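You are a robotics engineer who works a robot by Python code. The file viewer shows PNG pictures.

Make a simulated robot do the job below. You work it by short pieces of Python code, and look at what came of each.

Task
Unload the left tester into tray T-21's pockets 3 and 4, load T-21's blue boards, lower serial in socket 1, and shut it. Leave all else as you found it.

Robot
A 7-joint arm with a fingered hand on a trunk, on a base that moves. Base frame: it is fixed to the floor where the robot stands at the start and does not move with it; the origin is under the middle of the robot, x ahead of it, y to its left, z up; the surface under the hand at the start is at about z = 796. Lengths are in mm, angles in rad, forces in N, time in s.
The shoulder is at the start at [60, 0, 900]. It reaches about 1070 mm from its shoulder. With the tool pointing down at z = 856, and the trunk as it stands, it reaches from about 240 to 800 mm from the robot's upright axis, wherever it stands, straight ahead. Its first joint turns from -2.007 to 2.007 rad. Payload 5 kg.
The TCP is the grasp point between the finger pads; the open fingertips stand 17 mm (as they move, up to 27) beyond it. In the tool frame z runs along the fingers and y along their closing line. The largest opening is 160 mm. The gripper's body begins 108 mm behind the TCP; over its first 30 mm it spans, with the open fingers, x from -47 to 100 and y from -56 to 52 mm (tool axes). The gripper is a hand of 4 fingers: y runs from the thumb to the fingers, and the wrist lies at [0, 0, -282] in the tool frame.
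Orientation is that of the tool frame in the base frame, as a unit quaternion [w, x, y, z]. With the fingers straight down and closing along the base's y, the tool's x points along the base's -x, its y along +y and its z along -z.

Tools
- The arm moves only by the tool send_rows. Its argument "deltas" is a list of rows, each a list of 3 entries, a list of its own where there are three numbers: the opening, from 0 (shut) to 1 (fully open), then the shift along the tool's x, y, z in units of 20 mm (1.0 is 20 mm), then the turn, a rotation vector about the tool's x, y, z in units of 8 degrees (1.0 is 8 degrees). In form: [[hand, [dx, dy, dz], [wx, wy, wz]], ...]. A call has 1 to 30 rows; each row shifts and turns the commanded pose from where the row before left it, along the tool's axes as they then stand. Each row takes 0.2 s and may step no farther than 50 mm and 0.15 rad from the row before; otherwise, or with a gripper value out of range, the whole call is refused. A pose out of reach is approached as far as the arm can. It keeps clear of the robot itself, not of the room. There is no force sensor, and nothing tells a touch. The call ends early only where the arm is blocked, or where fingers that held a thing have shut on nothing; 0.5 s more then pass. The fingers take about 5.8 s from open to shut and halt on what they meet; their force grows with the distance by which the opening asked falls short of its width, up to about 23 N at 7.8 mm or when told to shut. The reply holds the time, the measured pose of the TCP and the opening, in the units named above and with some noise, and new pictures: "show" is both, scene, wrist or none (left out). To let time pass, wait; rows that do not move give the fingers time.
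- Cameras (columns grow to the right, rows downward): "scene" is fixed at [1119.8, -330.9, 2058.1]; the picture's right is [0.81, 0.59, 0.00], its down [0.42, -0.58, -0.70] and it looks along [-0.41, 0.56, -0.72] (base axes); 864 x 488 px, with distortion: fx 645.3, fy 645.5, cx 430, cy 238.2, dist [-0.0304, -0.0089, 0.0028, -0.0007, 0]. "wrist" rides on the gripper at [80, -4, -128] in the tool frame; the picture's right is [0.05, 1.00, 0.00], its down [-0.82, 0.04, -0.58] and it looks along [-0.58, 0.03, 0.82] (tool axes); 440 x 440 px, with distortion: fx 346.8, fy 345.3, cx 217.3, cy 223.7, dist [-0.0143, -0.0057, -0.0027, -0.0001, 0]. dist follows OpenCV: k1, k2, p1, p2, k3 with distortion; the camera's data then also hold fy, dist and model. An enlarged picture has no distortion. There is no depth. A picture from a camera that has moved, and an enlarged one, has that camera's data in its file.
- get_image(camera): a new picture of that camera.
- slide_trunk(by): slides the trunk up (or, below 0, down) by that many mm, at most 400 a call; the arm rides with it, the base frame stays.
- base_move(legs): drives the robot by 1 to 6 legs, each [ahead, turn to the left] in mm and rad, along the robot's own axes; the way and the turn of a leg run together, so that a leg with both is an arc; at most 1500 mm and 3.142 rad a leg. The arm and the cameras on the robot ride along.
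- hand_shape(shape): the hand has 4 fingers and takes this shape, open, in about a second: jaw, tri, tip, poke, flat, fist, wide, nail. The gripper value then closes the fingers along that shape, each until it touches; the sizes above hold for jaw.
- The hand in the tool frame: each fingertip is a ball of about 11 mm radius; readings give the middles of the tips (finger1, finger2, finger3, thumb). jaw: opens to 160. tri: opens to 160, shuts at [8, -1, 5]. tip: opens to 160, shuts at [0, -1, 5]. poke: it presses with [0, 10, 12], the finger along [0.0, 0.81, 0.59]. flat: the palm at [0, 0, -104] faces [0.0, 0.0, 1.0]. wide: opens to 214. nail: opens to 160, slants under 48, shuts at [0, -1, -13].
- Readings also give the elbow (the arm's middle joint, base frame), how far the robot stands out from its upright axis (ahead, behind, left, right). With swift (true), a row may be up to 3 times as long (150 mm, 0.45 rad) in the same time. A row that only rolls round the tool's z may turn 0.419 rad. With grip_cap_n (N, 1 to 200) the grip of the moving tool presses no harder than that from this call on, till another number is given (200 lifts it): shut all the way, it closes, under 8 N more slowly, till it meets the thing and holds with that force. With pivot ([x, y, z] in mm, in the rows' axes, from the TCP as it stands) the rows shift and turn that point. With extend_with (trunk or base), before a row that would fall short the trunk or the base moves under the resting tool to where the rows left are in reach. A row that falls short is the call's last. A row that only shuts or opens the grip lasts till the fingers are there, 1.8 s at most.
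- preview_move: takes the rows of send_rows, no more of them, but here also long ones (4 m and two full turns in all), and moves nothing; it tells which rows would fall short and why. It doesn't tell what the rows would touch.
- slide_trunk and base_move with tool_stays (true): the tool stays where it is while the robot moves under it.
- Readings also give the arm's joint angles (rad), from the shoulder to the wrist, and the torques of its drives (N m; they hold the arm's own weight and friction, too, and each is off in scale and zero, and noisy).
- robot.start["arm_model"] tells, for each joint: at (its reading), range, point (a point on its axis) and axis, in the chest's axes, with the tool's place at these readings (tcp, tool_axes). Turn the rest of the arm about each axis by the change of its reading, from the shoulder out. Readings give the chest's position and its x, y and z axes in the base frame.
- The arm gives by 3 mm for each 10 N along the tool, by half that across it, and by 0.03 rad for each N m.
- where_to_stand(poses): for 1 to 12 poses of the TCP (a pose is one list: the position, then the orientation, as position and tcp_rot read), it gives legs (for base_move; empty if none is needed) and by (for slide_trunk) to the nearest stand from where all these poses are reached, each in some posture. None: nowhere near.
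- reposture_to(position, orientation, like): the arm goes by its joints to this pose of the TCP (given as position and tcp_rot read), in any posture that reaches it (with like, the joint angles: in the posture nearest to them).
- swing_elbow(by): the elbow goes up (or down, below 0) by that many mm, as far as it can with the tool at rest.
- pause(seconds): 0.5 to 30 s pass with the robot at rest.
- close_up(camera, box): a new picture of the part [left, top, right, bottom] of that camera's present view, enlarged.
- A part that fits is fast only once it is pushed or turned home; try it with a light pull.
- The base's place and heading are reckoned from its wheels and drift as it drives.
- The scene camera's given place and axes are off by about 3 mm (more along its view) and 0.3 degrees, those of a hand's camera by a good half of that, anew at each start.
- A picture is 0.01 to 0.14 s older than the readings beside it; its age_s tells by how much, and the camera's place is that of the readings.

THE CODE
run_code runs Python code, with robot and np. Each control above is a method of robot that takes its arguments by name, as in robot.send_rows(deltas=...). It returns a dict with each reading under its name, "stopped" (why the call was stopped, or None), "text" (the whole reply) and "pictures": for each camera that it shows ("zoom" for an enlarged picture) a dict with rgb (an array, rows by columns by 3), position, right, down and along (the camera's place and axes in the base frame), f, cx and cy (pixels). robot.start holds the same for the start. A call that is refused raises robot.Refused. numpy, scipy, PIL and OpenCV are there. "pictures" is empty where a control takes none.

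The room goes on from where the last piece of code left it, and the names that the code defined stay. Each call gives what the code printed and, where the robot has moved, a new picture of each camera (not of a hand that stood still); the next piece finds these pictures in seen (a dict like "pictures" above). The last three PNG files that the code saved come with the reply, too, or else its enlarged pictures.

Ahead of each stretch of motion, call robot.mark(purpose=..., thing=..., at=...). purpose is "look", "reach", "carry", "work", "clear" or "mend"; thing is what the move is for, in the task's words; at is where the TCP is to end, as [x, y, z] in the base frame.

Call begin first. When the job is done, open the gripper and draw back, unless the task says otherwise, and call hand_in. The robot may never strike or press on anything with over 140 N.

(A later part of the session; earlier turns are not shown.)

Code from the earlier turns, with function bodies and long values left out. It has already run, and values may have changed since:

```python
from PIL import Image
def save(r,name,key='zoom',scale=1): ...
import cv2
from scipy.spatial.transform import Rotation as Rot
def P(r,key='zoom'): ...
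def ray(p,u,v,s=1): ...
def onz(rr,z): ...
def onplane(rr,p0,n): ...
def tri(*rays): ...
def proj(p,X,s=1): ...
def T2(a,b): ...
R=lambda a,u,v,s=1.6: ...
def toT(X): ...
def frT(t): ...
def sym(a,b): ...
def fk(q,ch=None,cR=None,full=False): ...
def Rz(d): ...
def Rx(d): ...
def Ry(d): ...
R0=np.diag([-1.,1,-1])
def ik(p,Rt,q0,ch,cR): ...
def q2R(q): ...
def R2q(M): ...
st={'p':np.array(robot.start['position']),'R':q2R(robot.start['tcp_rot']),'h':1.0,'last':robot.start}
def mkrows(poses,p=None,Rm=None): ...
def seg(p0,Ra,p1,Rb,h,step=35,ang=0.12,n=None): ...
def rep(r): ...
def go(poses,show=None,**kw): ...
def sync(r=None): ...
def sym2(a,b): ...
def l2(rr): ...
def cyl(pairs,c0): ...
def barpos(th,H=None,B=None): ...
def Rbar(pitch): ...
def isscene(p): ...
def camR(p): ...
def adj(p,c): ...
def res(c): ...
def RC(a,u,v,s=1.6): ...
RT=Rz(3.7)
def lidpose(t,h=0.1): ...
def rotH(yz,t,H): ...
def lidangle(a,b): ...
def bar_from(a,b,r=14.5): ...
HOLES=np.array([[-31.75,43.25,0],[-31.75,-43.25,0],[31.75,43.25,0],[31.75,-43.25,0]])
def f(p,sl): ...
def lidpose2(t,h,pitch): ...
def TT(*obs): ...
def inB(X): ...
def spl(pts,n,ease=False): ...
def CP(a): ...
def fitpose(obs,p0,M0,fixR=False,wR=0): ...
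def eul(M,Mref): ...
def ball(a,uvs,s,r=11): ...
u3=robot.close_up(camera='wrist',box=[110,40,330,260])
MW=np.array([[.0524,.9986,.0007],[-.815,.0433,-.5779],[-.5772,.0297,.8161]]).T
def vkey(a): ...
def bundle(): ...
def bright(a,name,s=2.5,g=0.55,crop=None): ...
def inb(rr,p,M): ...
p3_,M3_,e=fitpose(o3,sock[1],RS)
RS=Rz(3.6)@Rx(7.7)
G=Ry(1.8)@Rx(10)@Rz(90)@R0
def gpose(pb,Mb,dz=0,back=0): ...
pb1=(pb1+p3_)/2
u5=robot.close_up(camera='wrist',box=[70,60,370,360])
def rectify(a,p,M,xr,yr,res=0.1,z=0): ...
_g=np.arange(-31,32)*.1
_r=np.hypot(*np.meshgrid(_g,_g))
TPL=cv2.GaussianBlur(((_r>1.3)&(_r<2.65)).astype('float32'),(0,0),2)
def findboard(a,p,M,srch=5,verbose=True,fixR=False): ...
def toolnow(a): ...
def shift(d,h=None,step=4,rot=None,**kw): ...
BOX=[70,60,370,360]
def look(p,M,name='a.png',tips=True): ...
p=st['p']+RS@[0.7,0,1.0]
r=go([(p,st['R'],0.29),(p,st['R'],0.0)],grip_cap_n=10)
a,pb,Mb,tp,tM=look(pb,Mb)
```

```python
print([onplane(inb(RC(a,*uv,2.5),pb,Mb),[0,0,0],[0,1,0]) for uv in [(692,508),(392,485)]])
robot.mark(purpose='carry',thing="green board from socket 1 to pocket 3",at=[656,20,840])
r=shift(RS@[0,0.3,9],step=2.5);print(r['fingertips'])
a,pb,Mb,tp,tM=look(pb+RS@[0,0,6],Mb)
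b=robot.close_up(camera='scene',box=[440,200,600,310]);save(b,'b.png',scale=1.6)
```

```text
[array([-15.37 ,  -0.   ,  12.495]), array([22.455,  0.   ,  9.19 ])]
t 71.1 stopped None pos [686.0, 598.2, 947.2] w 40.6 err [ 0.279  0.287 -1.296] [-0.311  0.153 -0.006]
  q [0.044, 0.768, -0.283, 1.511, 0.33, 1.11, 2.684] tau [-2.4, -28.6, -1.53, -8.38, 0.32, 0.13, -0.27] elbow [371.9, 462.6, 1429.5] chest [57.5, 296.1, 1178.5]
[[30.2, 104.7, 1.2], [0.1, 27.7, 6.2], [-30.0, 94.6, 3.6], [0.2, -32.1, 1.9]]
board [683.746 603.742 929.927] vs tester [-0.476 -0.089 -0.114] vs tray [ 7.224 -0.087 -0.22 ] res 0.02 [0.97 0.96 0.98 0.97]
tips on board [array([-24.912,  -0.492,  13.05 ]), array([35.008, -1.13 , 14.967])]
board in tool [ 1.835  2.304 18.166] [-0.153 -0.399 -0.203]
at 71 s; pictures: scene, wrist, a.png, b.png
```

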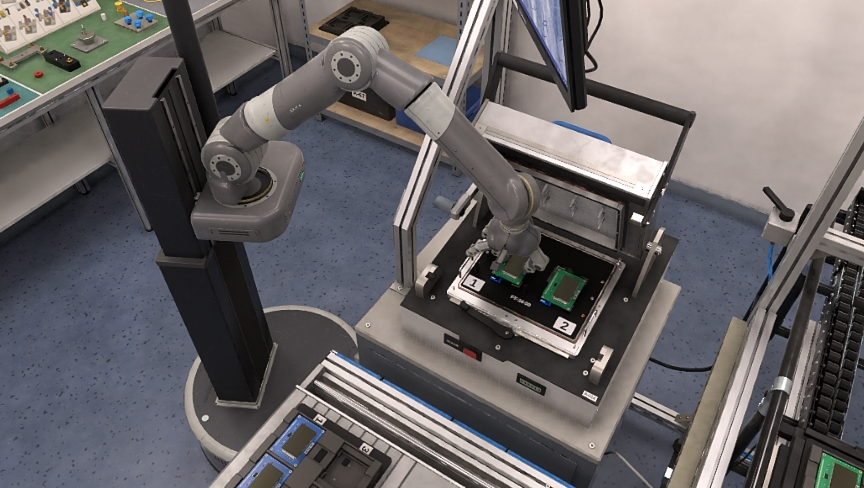

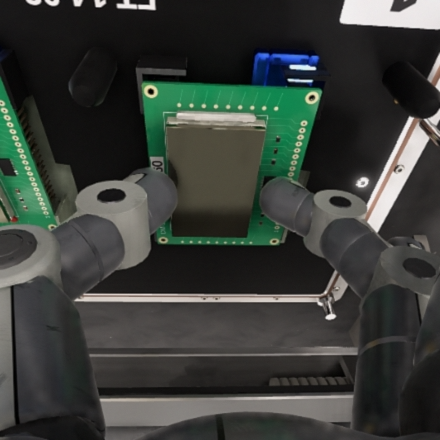

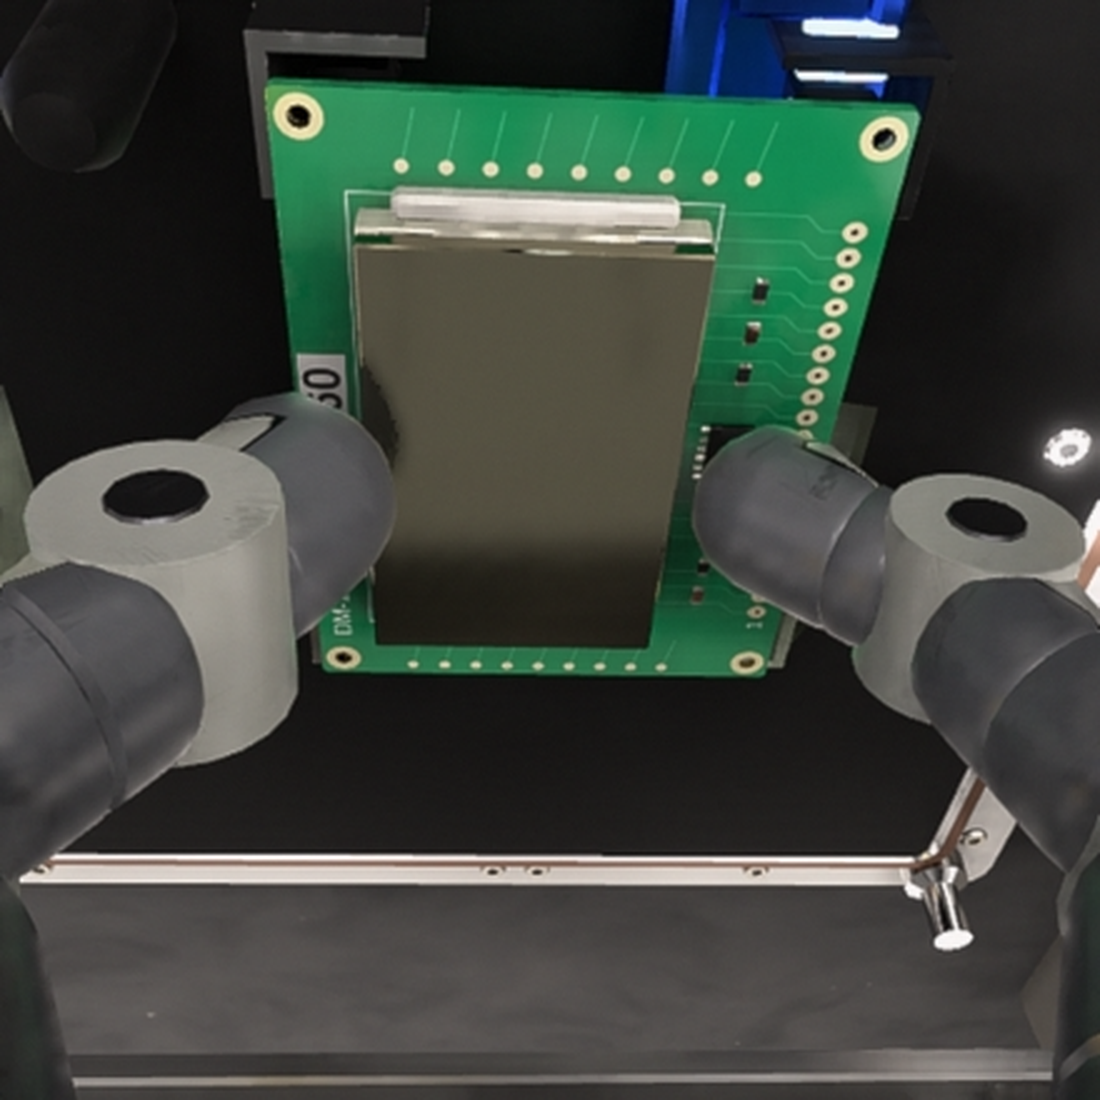

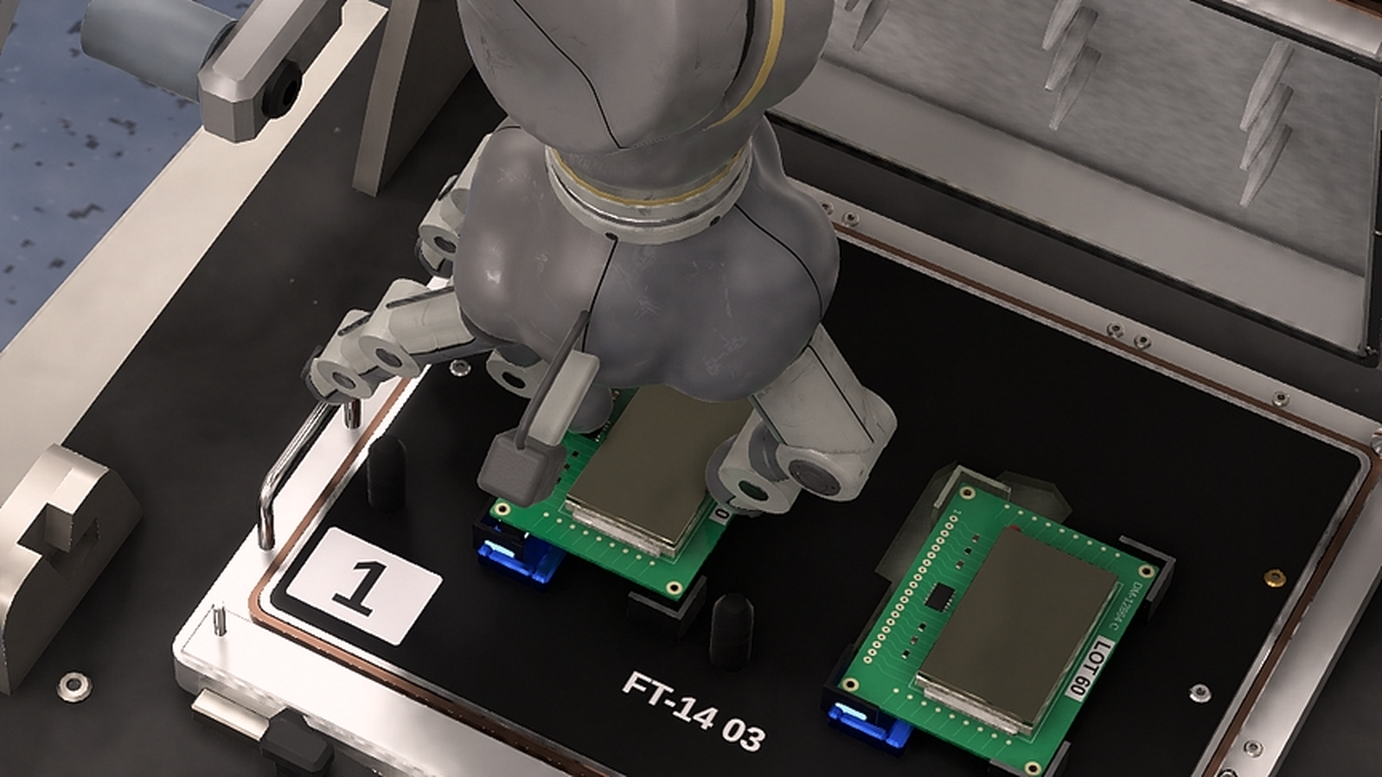

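```python
r=shift(RS@[0,0,6],h=0.22,step=1.5);print(r['fingertips'])
a,pb,Mb,tp,tM=look(pb+RS@[0,0,6],Mb)
```

```text
t 72.2 stopped None pos [686.7, 598.5, 952.3] w 40.6 err [ 0.928  1.389 -2.142] [-0.22  -0.109  0.115]
  q [0.04, 0.757, -0.286, 1.513, 0.326, 1.114, 2.684] tau [-2.56, -29.03, -1.62, -8.46, 0.44, 0.37, -0.16] elbow [368.2, 456.8, 1432.3] chest [57.7, 296.2, 1178.5]
[[30.4, 96.2, 4.2], [0.1, 27.7, 6.2], [-30.0, 94.6, 3.6], [0.2, -32.1, 1.9]]
board [685.597 602.287 933.473] vs tester [-0.419 -0.44  -0.068] vs tray [ 7.281 -0.441 -0.197] res 0.02 [0.96 0.96 0.97 0.97]
tips on board [array([-24.91 ,  -0.493,  13.06 ]), array([35.011, -1.126, 14.955])]
board in tool [ 1.835  2.301 18.166] [-0.149 -0.421 -0.208]
at 72 s; pictures: scene, wrist, a.png
```

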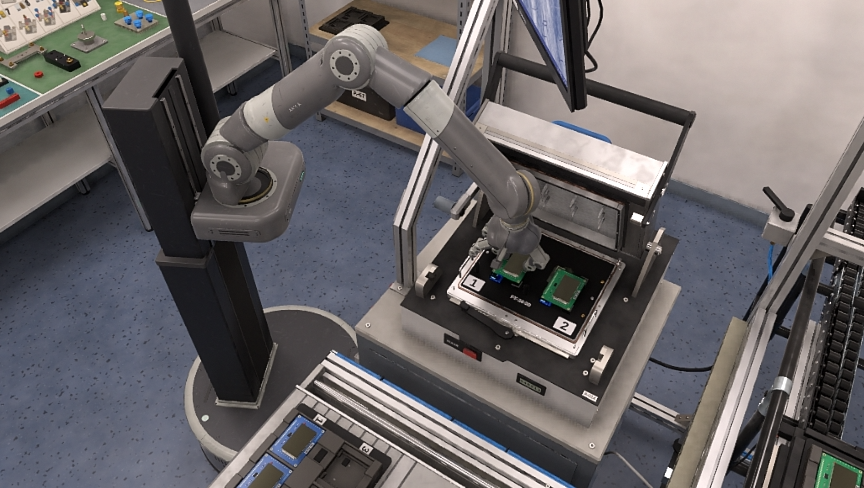

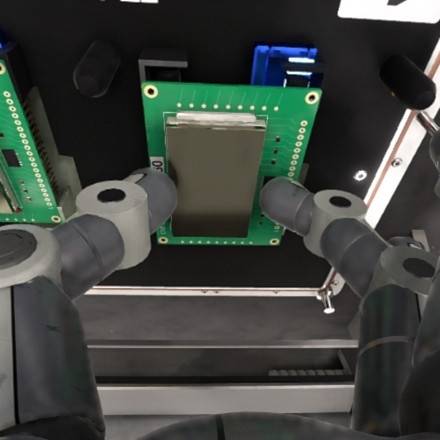

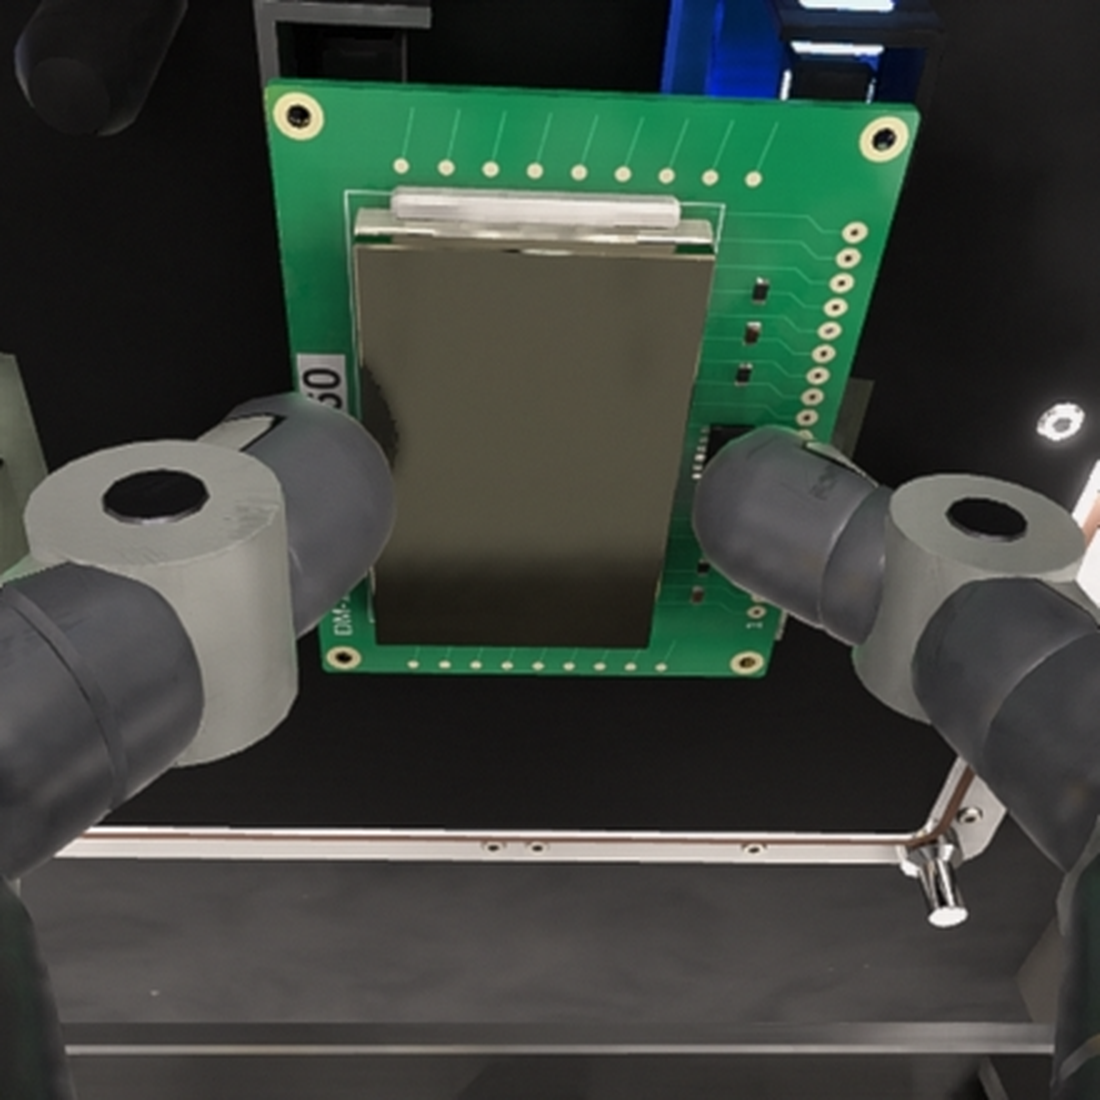

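```python
r=shift(RS@[0,-1,6],h=0.239,step=1.6,grip_cap_n=200);print(r['fingertips'])
a,pb,Mb,tp,tM=look(pb+RS@[0,-1,6],Mb,name=None);print(tp)
```

```text
t 73.5 stopped None pos [684.9, 596.0, 959.1] w 36.2 err [-0.985  0.681 -1.154] [-0.22  -0.109  0.115]
  q [0.04, 0.745, -0.29, 1.518, 0.321, 1.122, 2.683] tau [-2.04, -27.75, -1.29, -8.54, 0.41, 0.37, -0.21] elbow [368.6, 458.8, 1438.8] chest [57.6, 296.2, 1178.5]
[[30.0, 116.6, -9.3], [0.4, 29.0, 7.2], [-29.0, 118.0, -9.8], [0.1, -32.6, 3.9]]
Traceback (most recent call last):
  File "code35", line 8, in look
    pb,Mb=findboard(a,p,M);tp,tM=toolnow(a)
          ~~~~~~~~~^^^^^^^
  File "code34", line 19, in findboard
    p,M,e=fitpose(obs,p,M,fixR or len(obs)<3,wR=0 if len(obs)==4 else 1.0);srch=2
          ~~~~~~~^^^^^^^^^^^^^^^^^^^^^^^^^^^^^^^^^^^^^^^^^^^^^^^^^^^^^^^^^
  File "code30", line 9, in fitpose
    s=least_squares(f,[*p0,0,0,0]);return s.x[:3],Rot.from_rotvec(s.x[3:]).as_matrix()@M0,np.abs(s.fun).max()
  File "code30", line 8, in f
    return np.r_[np.concatenate([np.cross(x[:3]+M@h-o,d) for h,(o,d) in obs]),x[3:]*(1 if fixR else wR)]
                 ~~~~~~~~~~~~~~^^^^^^^^^^^^^^^^^^^^^^^^^^^^^^^^^^^^^^^^^^^^^^
ValueError: need at least one array to concatenate
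at 73 s; pictures: scene, wrist, 085_zoom.png
```

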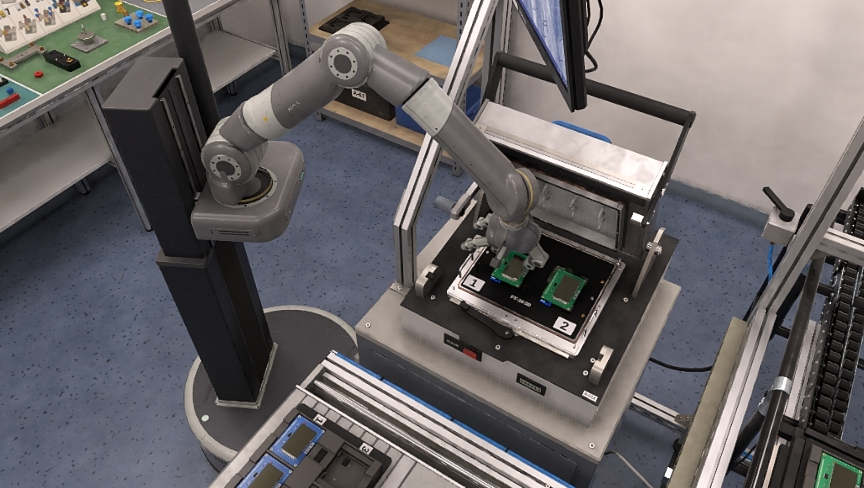

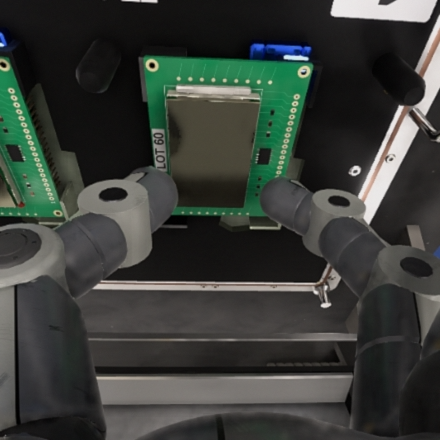

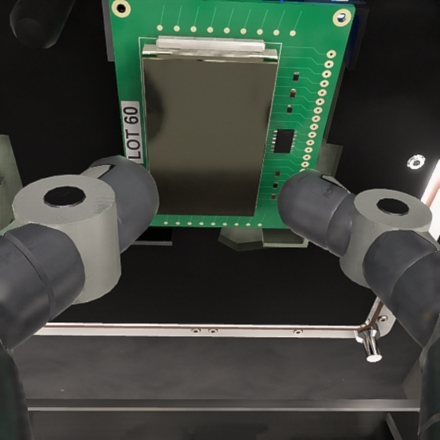

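```python
pq,Mq=findboard(u3,p3_,M3_)
im=rectify(u3,pq,Mq,(-40,40),(-50,50));Image.fromarray(im[::-1]).save('c.png')
m=((im[...,0]>170)&(im[...,1]>170)).astype('uint8');n,lab,stt,cen=cv2.connectedComponentsWithStats(m)
DOTS=np.array([[c[0]*.1-40,c[1]*.1-50,0] for c,s in zip(cen,stt) if 14<=s[2]<=26 and 14<=s[3]<=28 and abs(c[1]*.1-50)>36]);print(DOTS)
m1=robot.close_up(camera='wrist',box=[110,25,340,255]);save(m1,'a.png',scale=2.5)
m2=robot.close_up(camera='scene',box=[460,225,580,305]);save(m2,'b.png',scale=1.6)
```

```text
board [680.606 603.727 919.925] vs tester [ 0.004 -0.018 -0.113] vs tray [ 7.704 -0.017 -0.213] res 0.01 [0.98 0.97 0.98 0.96]
[[-18.185 -38.128   0.   ]
 [-13.302 -38.132   0.   ]
 [ -3.504 -38.115   0.   ]
 [  1.402 -38.124   0.   ]
 [  6.306 -38.126   0.   ]
 [ -8.396 -38.106   0.   ]
 [ 11.196 -38.11    0.   ]
 [ 16.083 -38.106   0.   ]
 [ 21.042 -38.108   0.   ]]
at 73 s; pictures: c.png, a.png, b.png
```

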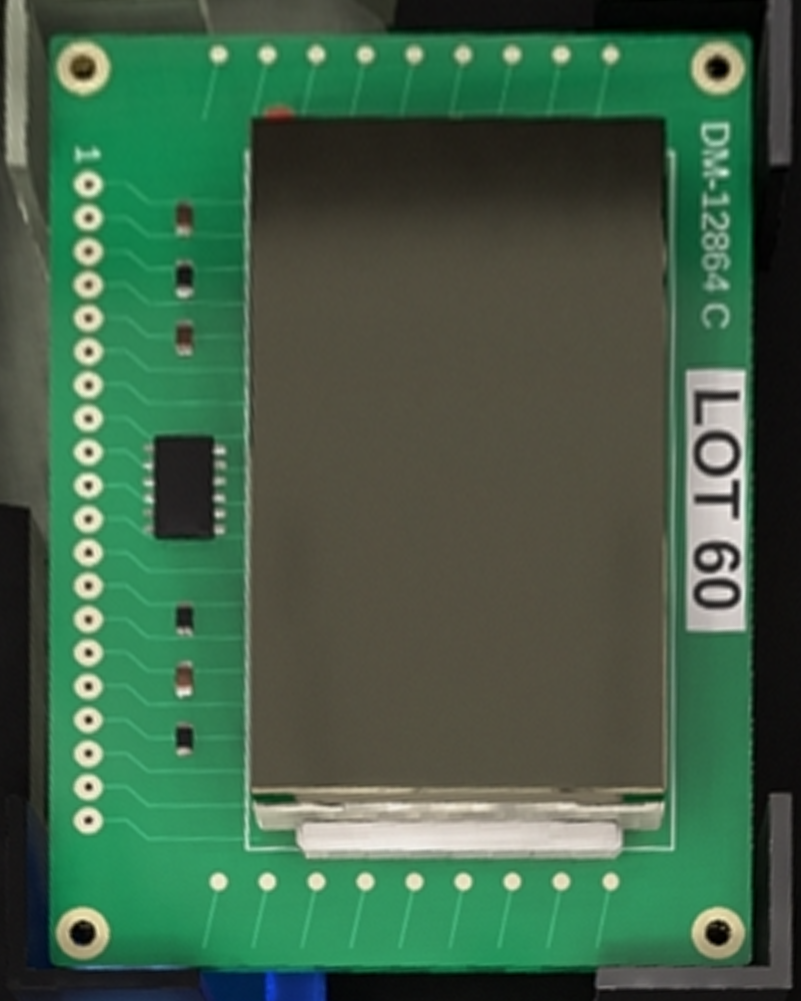

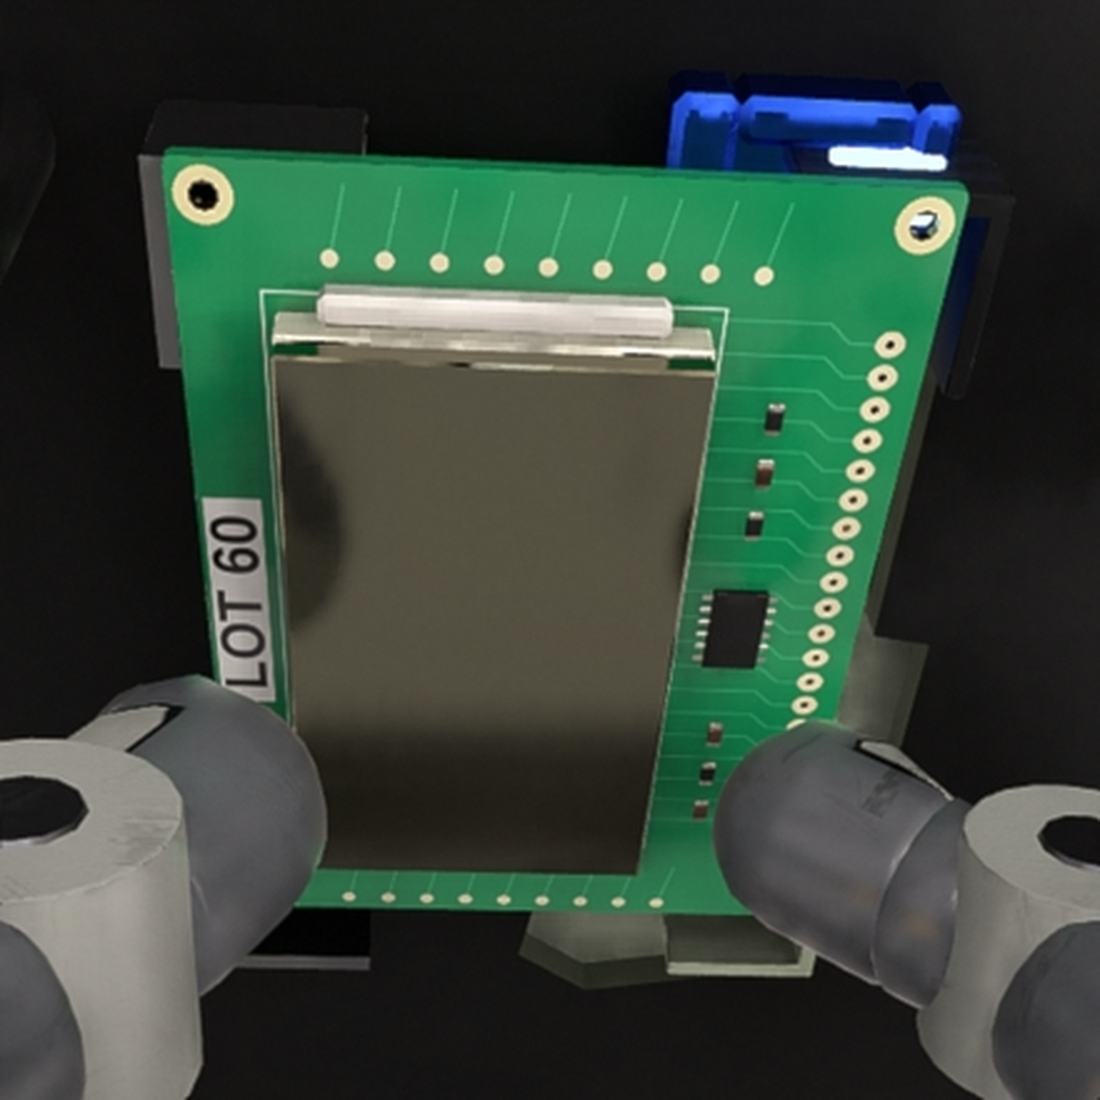

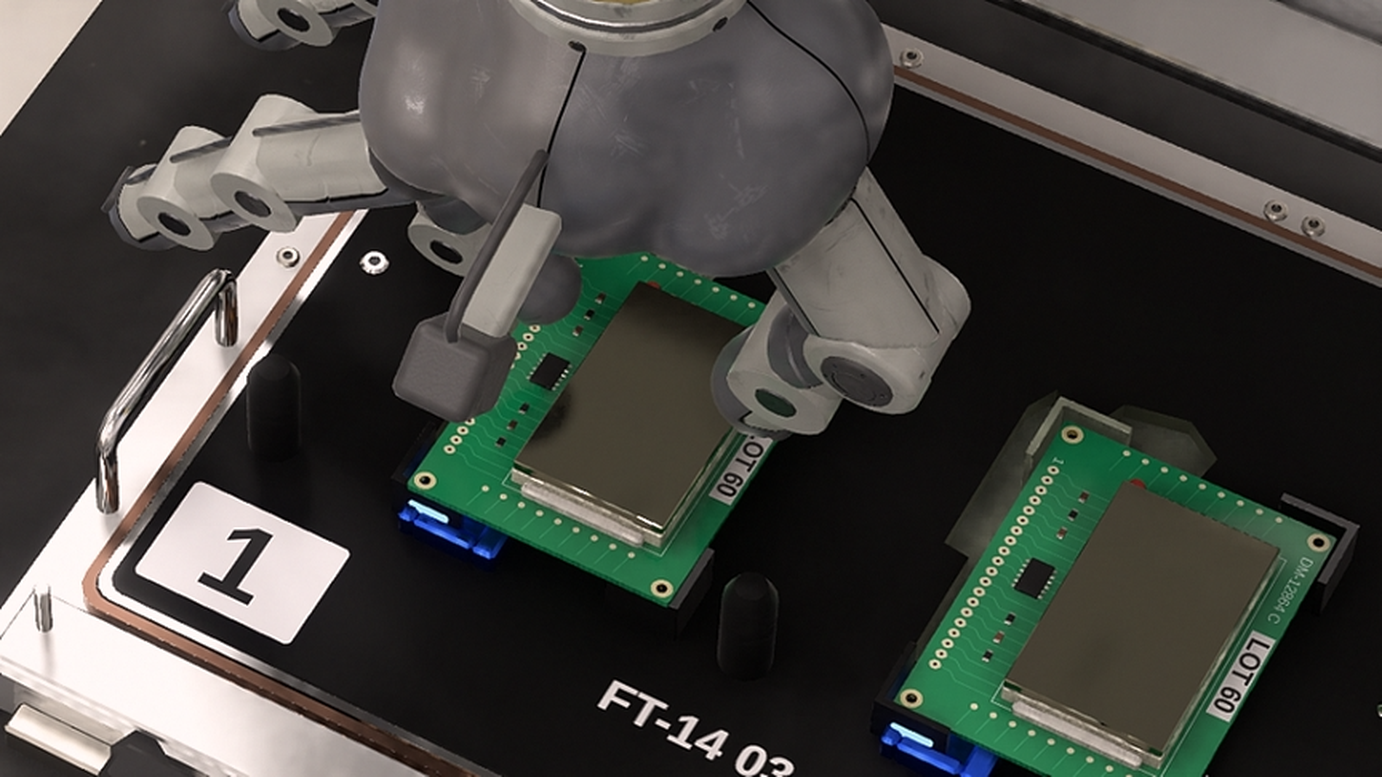

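```python
DOTS=np.array([[-18.2+4.9*k,y,0] for k in (0,2,4,6,8) for y in (-38.12,44.6)])
_g2=np.arange(-15,16)*.1;TPD=cv2.GaussianBlur((np.hypot(*np.meshgrid(_g2,_g2))<0.85).astype('float32'),(0,0),2)
def match(a,p,M,h,T,srch,thr):
    w=srch+(T.shape[0]-1)*.05;im=rectify(a,p,M,(h[0]-w,h[0]+w),(h[1]-w,h[1]+w))[...,0].astype('float32')
    c=cv2.matchTemplate(im,T,cv2.TM_CCOEFF_NORMED);j,i=np.unravel_index(c.argmax(),c.shape)
    if c.max()<thr or min(i,j)==0 or i==c.shape[1]-1 or j==c.shape[0]-1: return None
    di=.5*(c[j,i-1]-c[j,i+1])/(c[j,i-1]-2*c[j,i]+c[j,i+1]);dj=.5*(c[j-1,i]-c[j+1,i])/(c[j-1,i]-2*c[j,i]+c[j+1,i])
    X=p+M@(h+[(i+di)*.1-srch,(j+dj)*.1-srch,0]);o=CP(a)['position'];return (h,(o,(X-o)/np.linalg.norm(X-o)))
def findboard(a,p,M,srch=9,verbose=True):
    for it in range(4):
        obs=[o for o in (match(a,p,M,h,TPL,srch,.65) for h in HOLES) if o];nh=len(obs)
        if it>0: obs+=[o for o in (match(a,p,M,h,TPD,2.2,.8) for h in DOTS) if o]
        p,M,e=fitpose(obs,p,M,len(obs)<3);srch=2.5
    if verbose: print('board',p,'vs tester',eul(M,RS),'vs tray',eul(M,RT),'res',round(e,2),nh,len(obs))
    return p,M
o=[(HOLES[3],RC(m1,203,194,2.5)),(HOLES[1],RC(m1,924,225,2.5)),(np.array([21,44.6,0]),RC(m1,349,896,2.5)),(np.array([-18.2,44.6,0]),RC(m1,656,903,2.5))]
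pb,Mb,e=fitpose(o,pb1,RS);pb,Mb=findboard(m1,pb,Mb,3);tp,tM=toolnow(m1);print(tp,st['last']['position'])
print('board in tool',tM.T@(pb-tp),eul(tM.T@Mb,G.T),'tcp on board',Mb.T@(tp+tM@[0,0,5]-pb))
print('earlier grip: tcp on board',(G.T@Rot.from_rotvec(np.radians([.257,-.454,-.161])).as_matrix()).T@(np.array([0,0,5])-[1.76,2.19,18.14]))
findboard(u3,p3_,M3_);
```

```text
board [684.173 599.339 923.082] vs tester [-3.04  -0.035  0.152] vs tray [ 4.66  -0.049  0.049] res 0.02 2 12
[686.397 597.164 959.251] [684.9, 596.0, 959.1]
board in tool [ 8.689  0.984 35.233] [-2.859  0.019  0.043] tcp on board [ 1.958  1.743 31.363]
earlier grip: tcp on board [ 2.711 -0.482 13.152]
board [680.609 603.734 919.918] vs tester [ 0.008 -0.002 -0.11 ] vs tray [ 7.708 -0.001 -0.21 ] res 0.03 4 14
at 73 s; pictures: none, as the robot has not moved
```

```python
G=Ry(1.2)@Rx(10)@Rz(90)@R0;TIPM=np.array([0,0,5.]);CG=np.array([5.3,-0.3,12.6])
def look(p,M,name='a.png',box=None):
    a=robot.close_up(camera='wrist',box=box or [70,30,370,330])
    if name: save(a,name,scale=2.5)
    pb,Mb=findboard(a,p,M);tp,tM=toolnow(a)
    print('grip point on board',Mb.T@(tp+tM@TIPM-pb),'board rot vs nominal',eul(tM.T@Mb,G.T),'cam-tcp minus reading',tp-st['last']['position'])
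    return a,pb,Mb,tp,tM
def relmove(tp,tM,pt,Mt):
    # commanded pose that takes the seen tool pose (tp,tM) to (pt,Mt)
    return st['p']+pt-tp,Mt@tM.T@st['R']
Mt=Mb@Rx(1.5)@G;pt=pb+Mb@(CG+[0,0,1.5])-Mt@TIPM
p,M=relmove(tp,tM,pt,Mt);print(toT(p-282*M[:,2]))
robot.mark(purpose='mend',thing="green board in socket 1",at=p.tolist())
r=go(seg(st['p'],st['R'],p,M,0.33,n=7));print(r['fingertips'])
a,pb,Mb,tp,tM=look(pb,Mb)
```

```text
[ -40.104  108.728 1213.465]
t 75.3 stopped None pos [687.9, 596.0, 941.4] w 52.4 err [-1.32   0.984 -1.521] [-0.111 -0.041  0.076]
  q [0.03, 0.773, -0.297, 1.515, 0.332, 1.084, 2.693] tau [-1.5, -26.43, -1.44, -7.29, 0.2, 0.09, -0.25] elbow [371.2, 464.7, 1430.7] chest [57.4, 296.1, 1178.5]
[[29.9, 126.1, -14.7], [-0.4, 36.4, 5.9], [-30.5, 124.7, -14.2], [0.2, -38.5, 4.0]]
board [683.683 598.054 922.429] vs tester [-3.099  0.     0.067] vs tray [ 4.601 -0.008 -0.033] res 0.03 4 14
grip point on board [ 4.856 -0.878 14.437] board rot vs nominal [-1.588 -0.026 -0.044] cam-tcp minus reading [ 0.952 -1.049  0.15 ]
at 75 s; pictures: scene, wrist, a.png
```

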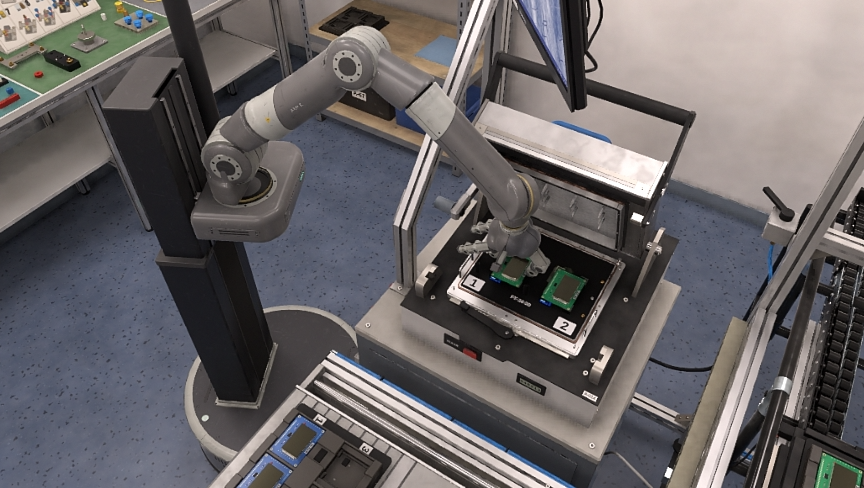

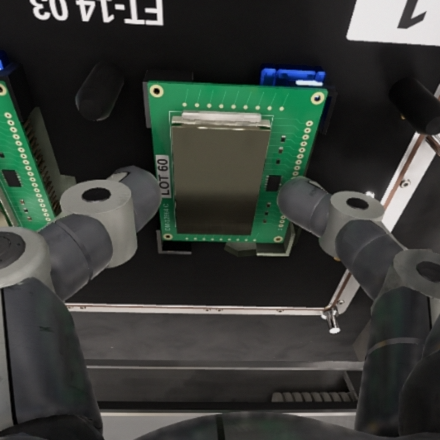

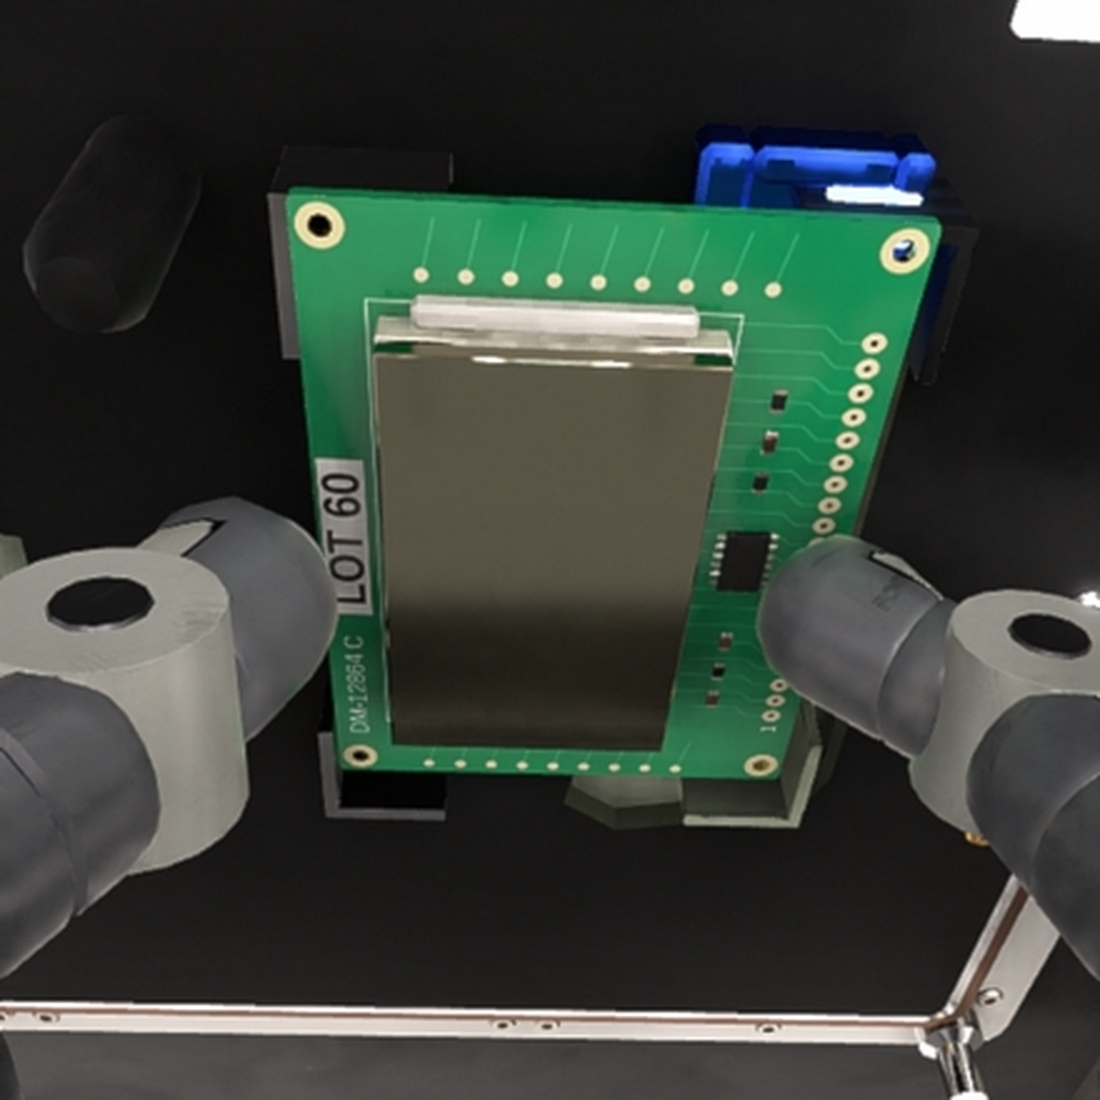

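```python
p=st['p']+Mb@[0.4,0.5,-2.0];M=st['R']
r=go([(p,M,0.31),(p+Mb@[0,0,-.1],M,0.31),(p+Mb@[0,0,-.2],M,0.29),(p+Mb@[0,0,-.2],M,0.205)]);print(r['fingertips'])
a,pb,Mb,tp,tM=look(pb,Mb)
```

```text
t 76.8 stopped None pos [687.8, 596.3, 940.7] w 39.1 err [-1.776  0.585 -0.068] [-0.116  0.119  0.099]
  q [0.028, 0.777, -0.297, 1.513, 0.33, 1.087, 2.695] tau [-2.87, -25.14, -1.19, -7.75, 0.42, -0.56, -0.2] elbow [373.3, 464.4, 1429.7] chest [57.0, 295.8, 1178.5]
[[29.6, 110.7, -4.3], [0.0, 30.0, 5.9], [-30.2, 106.3, -2.2], [0.1, -28.2, 3.6]]
board [683.033 598.566 921.277] vs tester [-3.119  0.054 -0.065] vs tray [ 4.581  0.054 -0.161] res 0.03 4 14
grip point on board [ 3.998 -0.918 13.813] board rot vs nominal [-1.557 -0.159 -0.244] cam-tcp minus reading [-0.427 -0.879 -0.93 ]
at 77 s; pictures: scene, wrist, a.png
```

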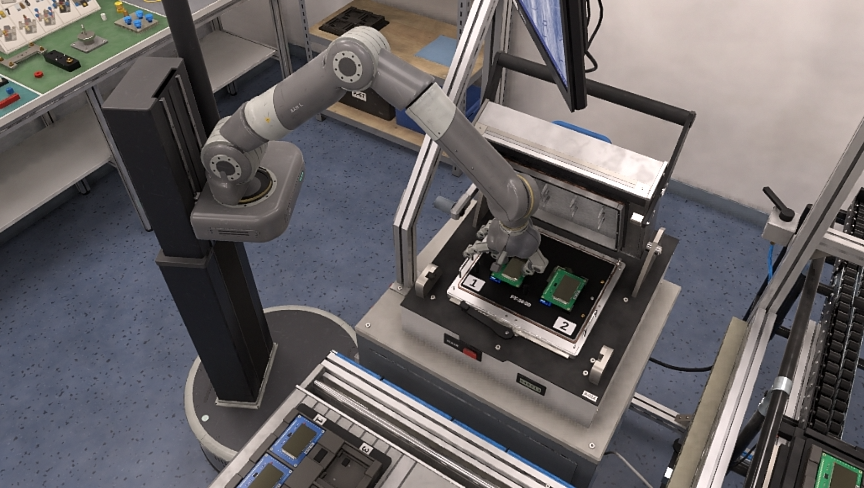

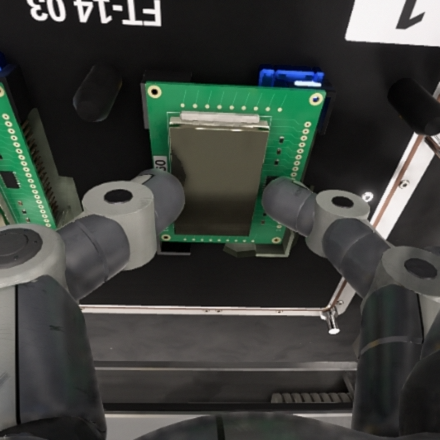

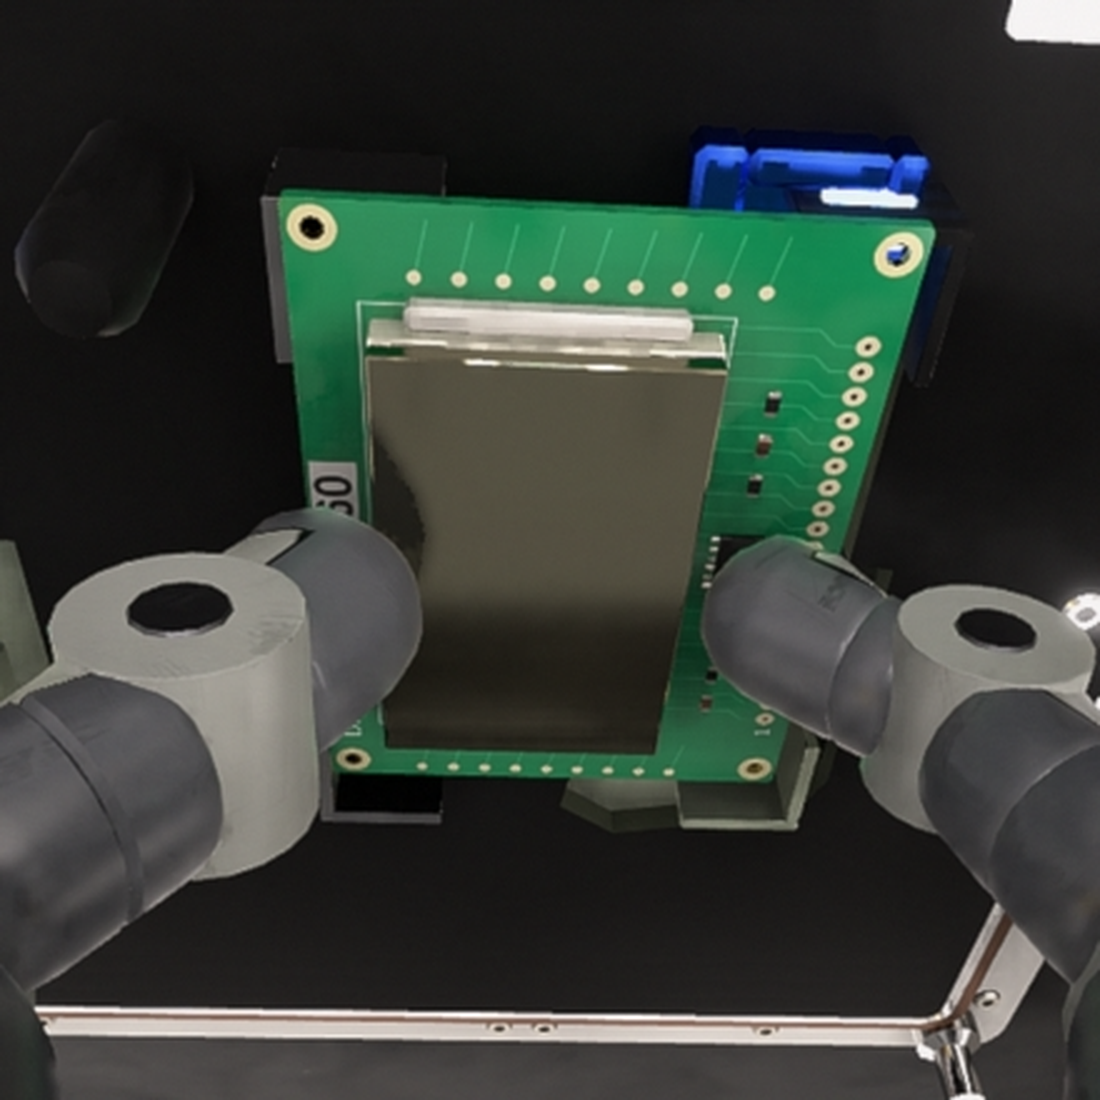

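```python
robot.mark(purpose='carry',thing="green board from socket 1 to pocket 3",at=[656,20,840])
r=shift(RS@[0,0,10],h=0.0,step=2.5,grip_cap_n=12);print(r['fingertips'])
a,pb,Mb,tp,tM=look(pb+RS@[0,0,7],Mb)
```

```text
t 78.1 stopped None pos [687.4, 594.6, 948.5] w 35.2 err [-2.261  0.223 -2.178] [-0.296  0.422  0.225]
  q [0.026, 0.766, -0.302, 1.51, 0.316, 1.11, 2.697] tau [-0.66, -30.39, -2.42, -11.07, 0.85, -1.65, -0.28] elbow [371.7, 462.7, 1429.2] chest [56.4, 295.8, 1179.3]
[[30.4, 97.1, 3.3], [0.4, 28.8, 5.0], [-29.2, 94.1, 4.9], [-0.4, -23.3, 1.7]]
board [684.456 599.54  927.409] vs tester [-3.221  7.598 -0.232] vs tray [4.475 7.594 0.179] res 0.03 3 13
grip point on board [-0.025 -0.911 16.759] board rot vs nominal [-1.6    7.127 -0.286] cam-tcp minus reading [-0.386  1.504  0.204]
at 78 s; pictures: scene, wrist, a.png
```

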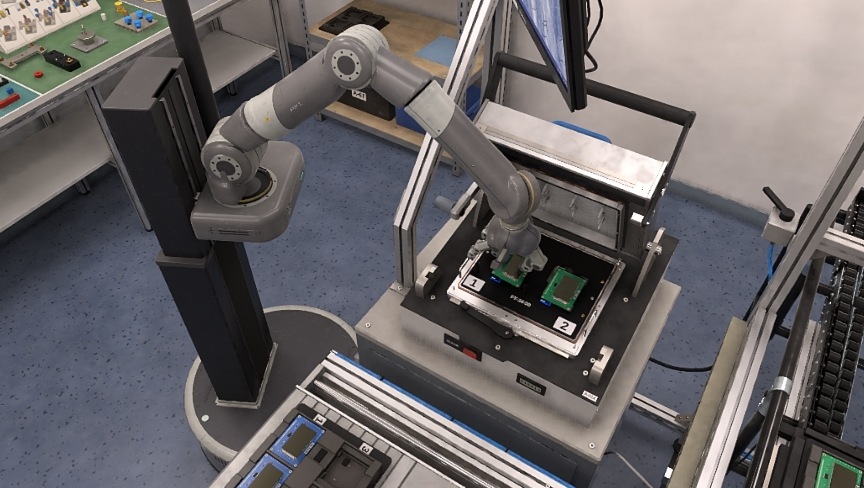

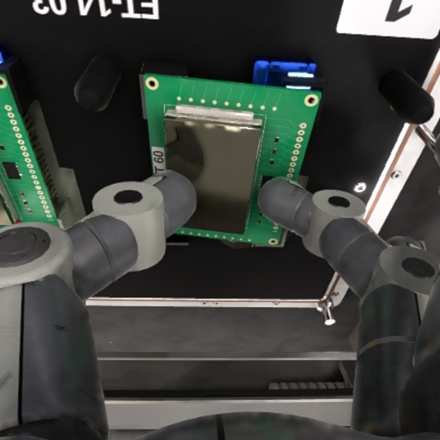

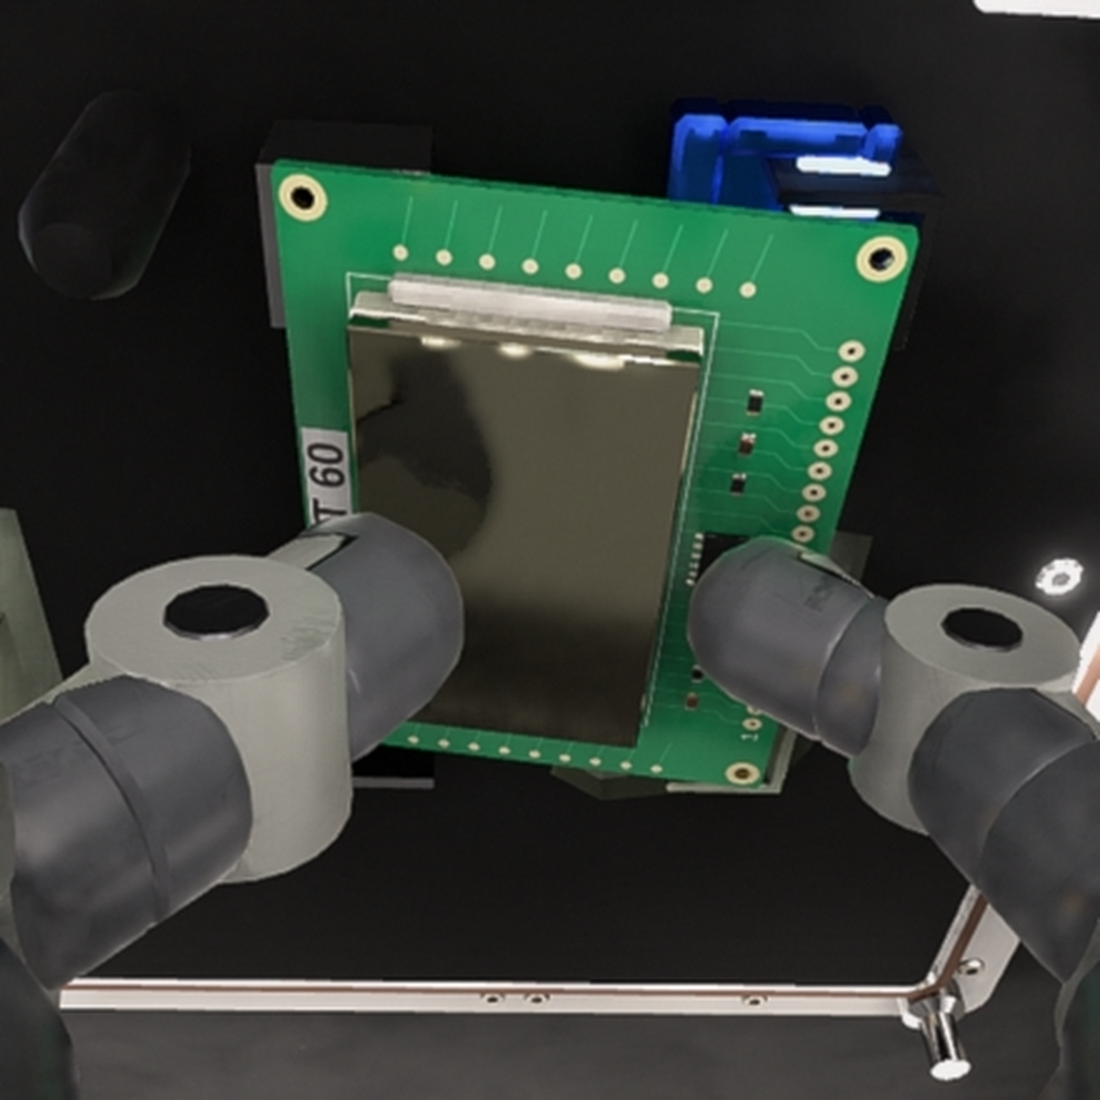

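```python
robot.mark(purpose='mend',thing="green board in socket 1",at=(st['p']+RS@[0,0,-5]).tolist())
p=st['p']+RS@[-1,0,-4.5];M=st['R']
r=go(seg(st['p'],M,p,M,0.0,n=3)+[(p,M,0.33)]);print(r['fingertips'])
a,pb,Mb,tp,tM=look(pb+RS@[-1,0,-5],RS@Rx(-3))
```

```text
t 79.8 stopped None pos [687.3, 598.0, 945.1] w 52.3 err [-1.325  3.084 -1.119] [-0.106 -0.202  0.053]
  q [0.024, 0.768, -0.3, 1.518, 0.33, 1.086, 2.695] tau [-2.25, -28.96, -1.56, -7.65, 0.53, 0.15, -0.19] elbow [371.7, 462.7, 1429.2] chest [58.4, 296.6, 1178.9]
[[30.0, 122.5, -13.9], [0.4, 37.0, 7.0], [-29.8, 124.6, -15.7], [-0.1, -38.0, 4.2]]
board [683.851 598.776 922.909] vs tester [-3.138 -0.083 -0.063] vs tray [ 4.562 -0.082 -0.168] res 0.03 4 14
grip point on board [ 4.07   0.408 17.161] board rot vs nominal [-1.586  0.029 -0.222] cam-tcp minus reading [ 0.833 -1.313 -0.245]
at 80 s; pictures: scene, wrist, a.png
```

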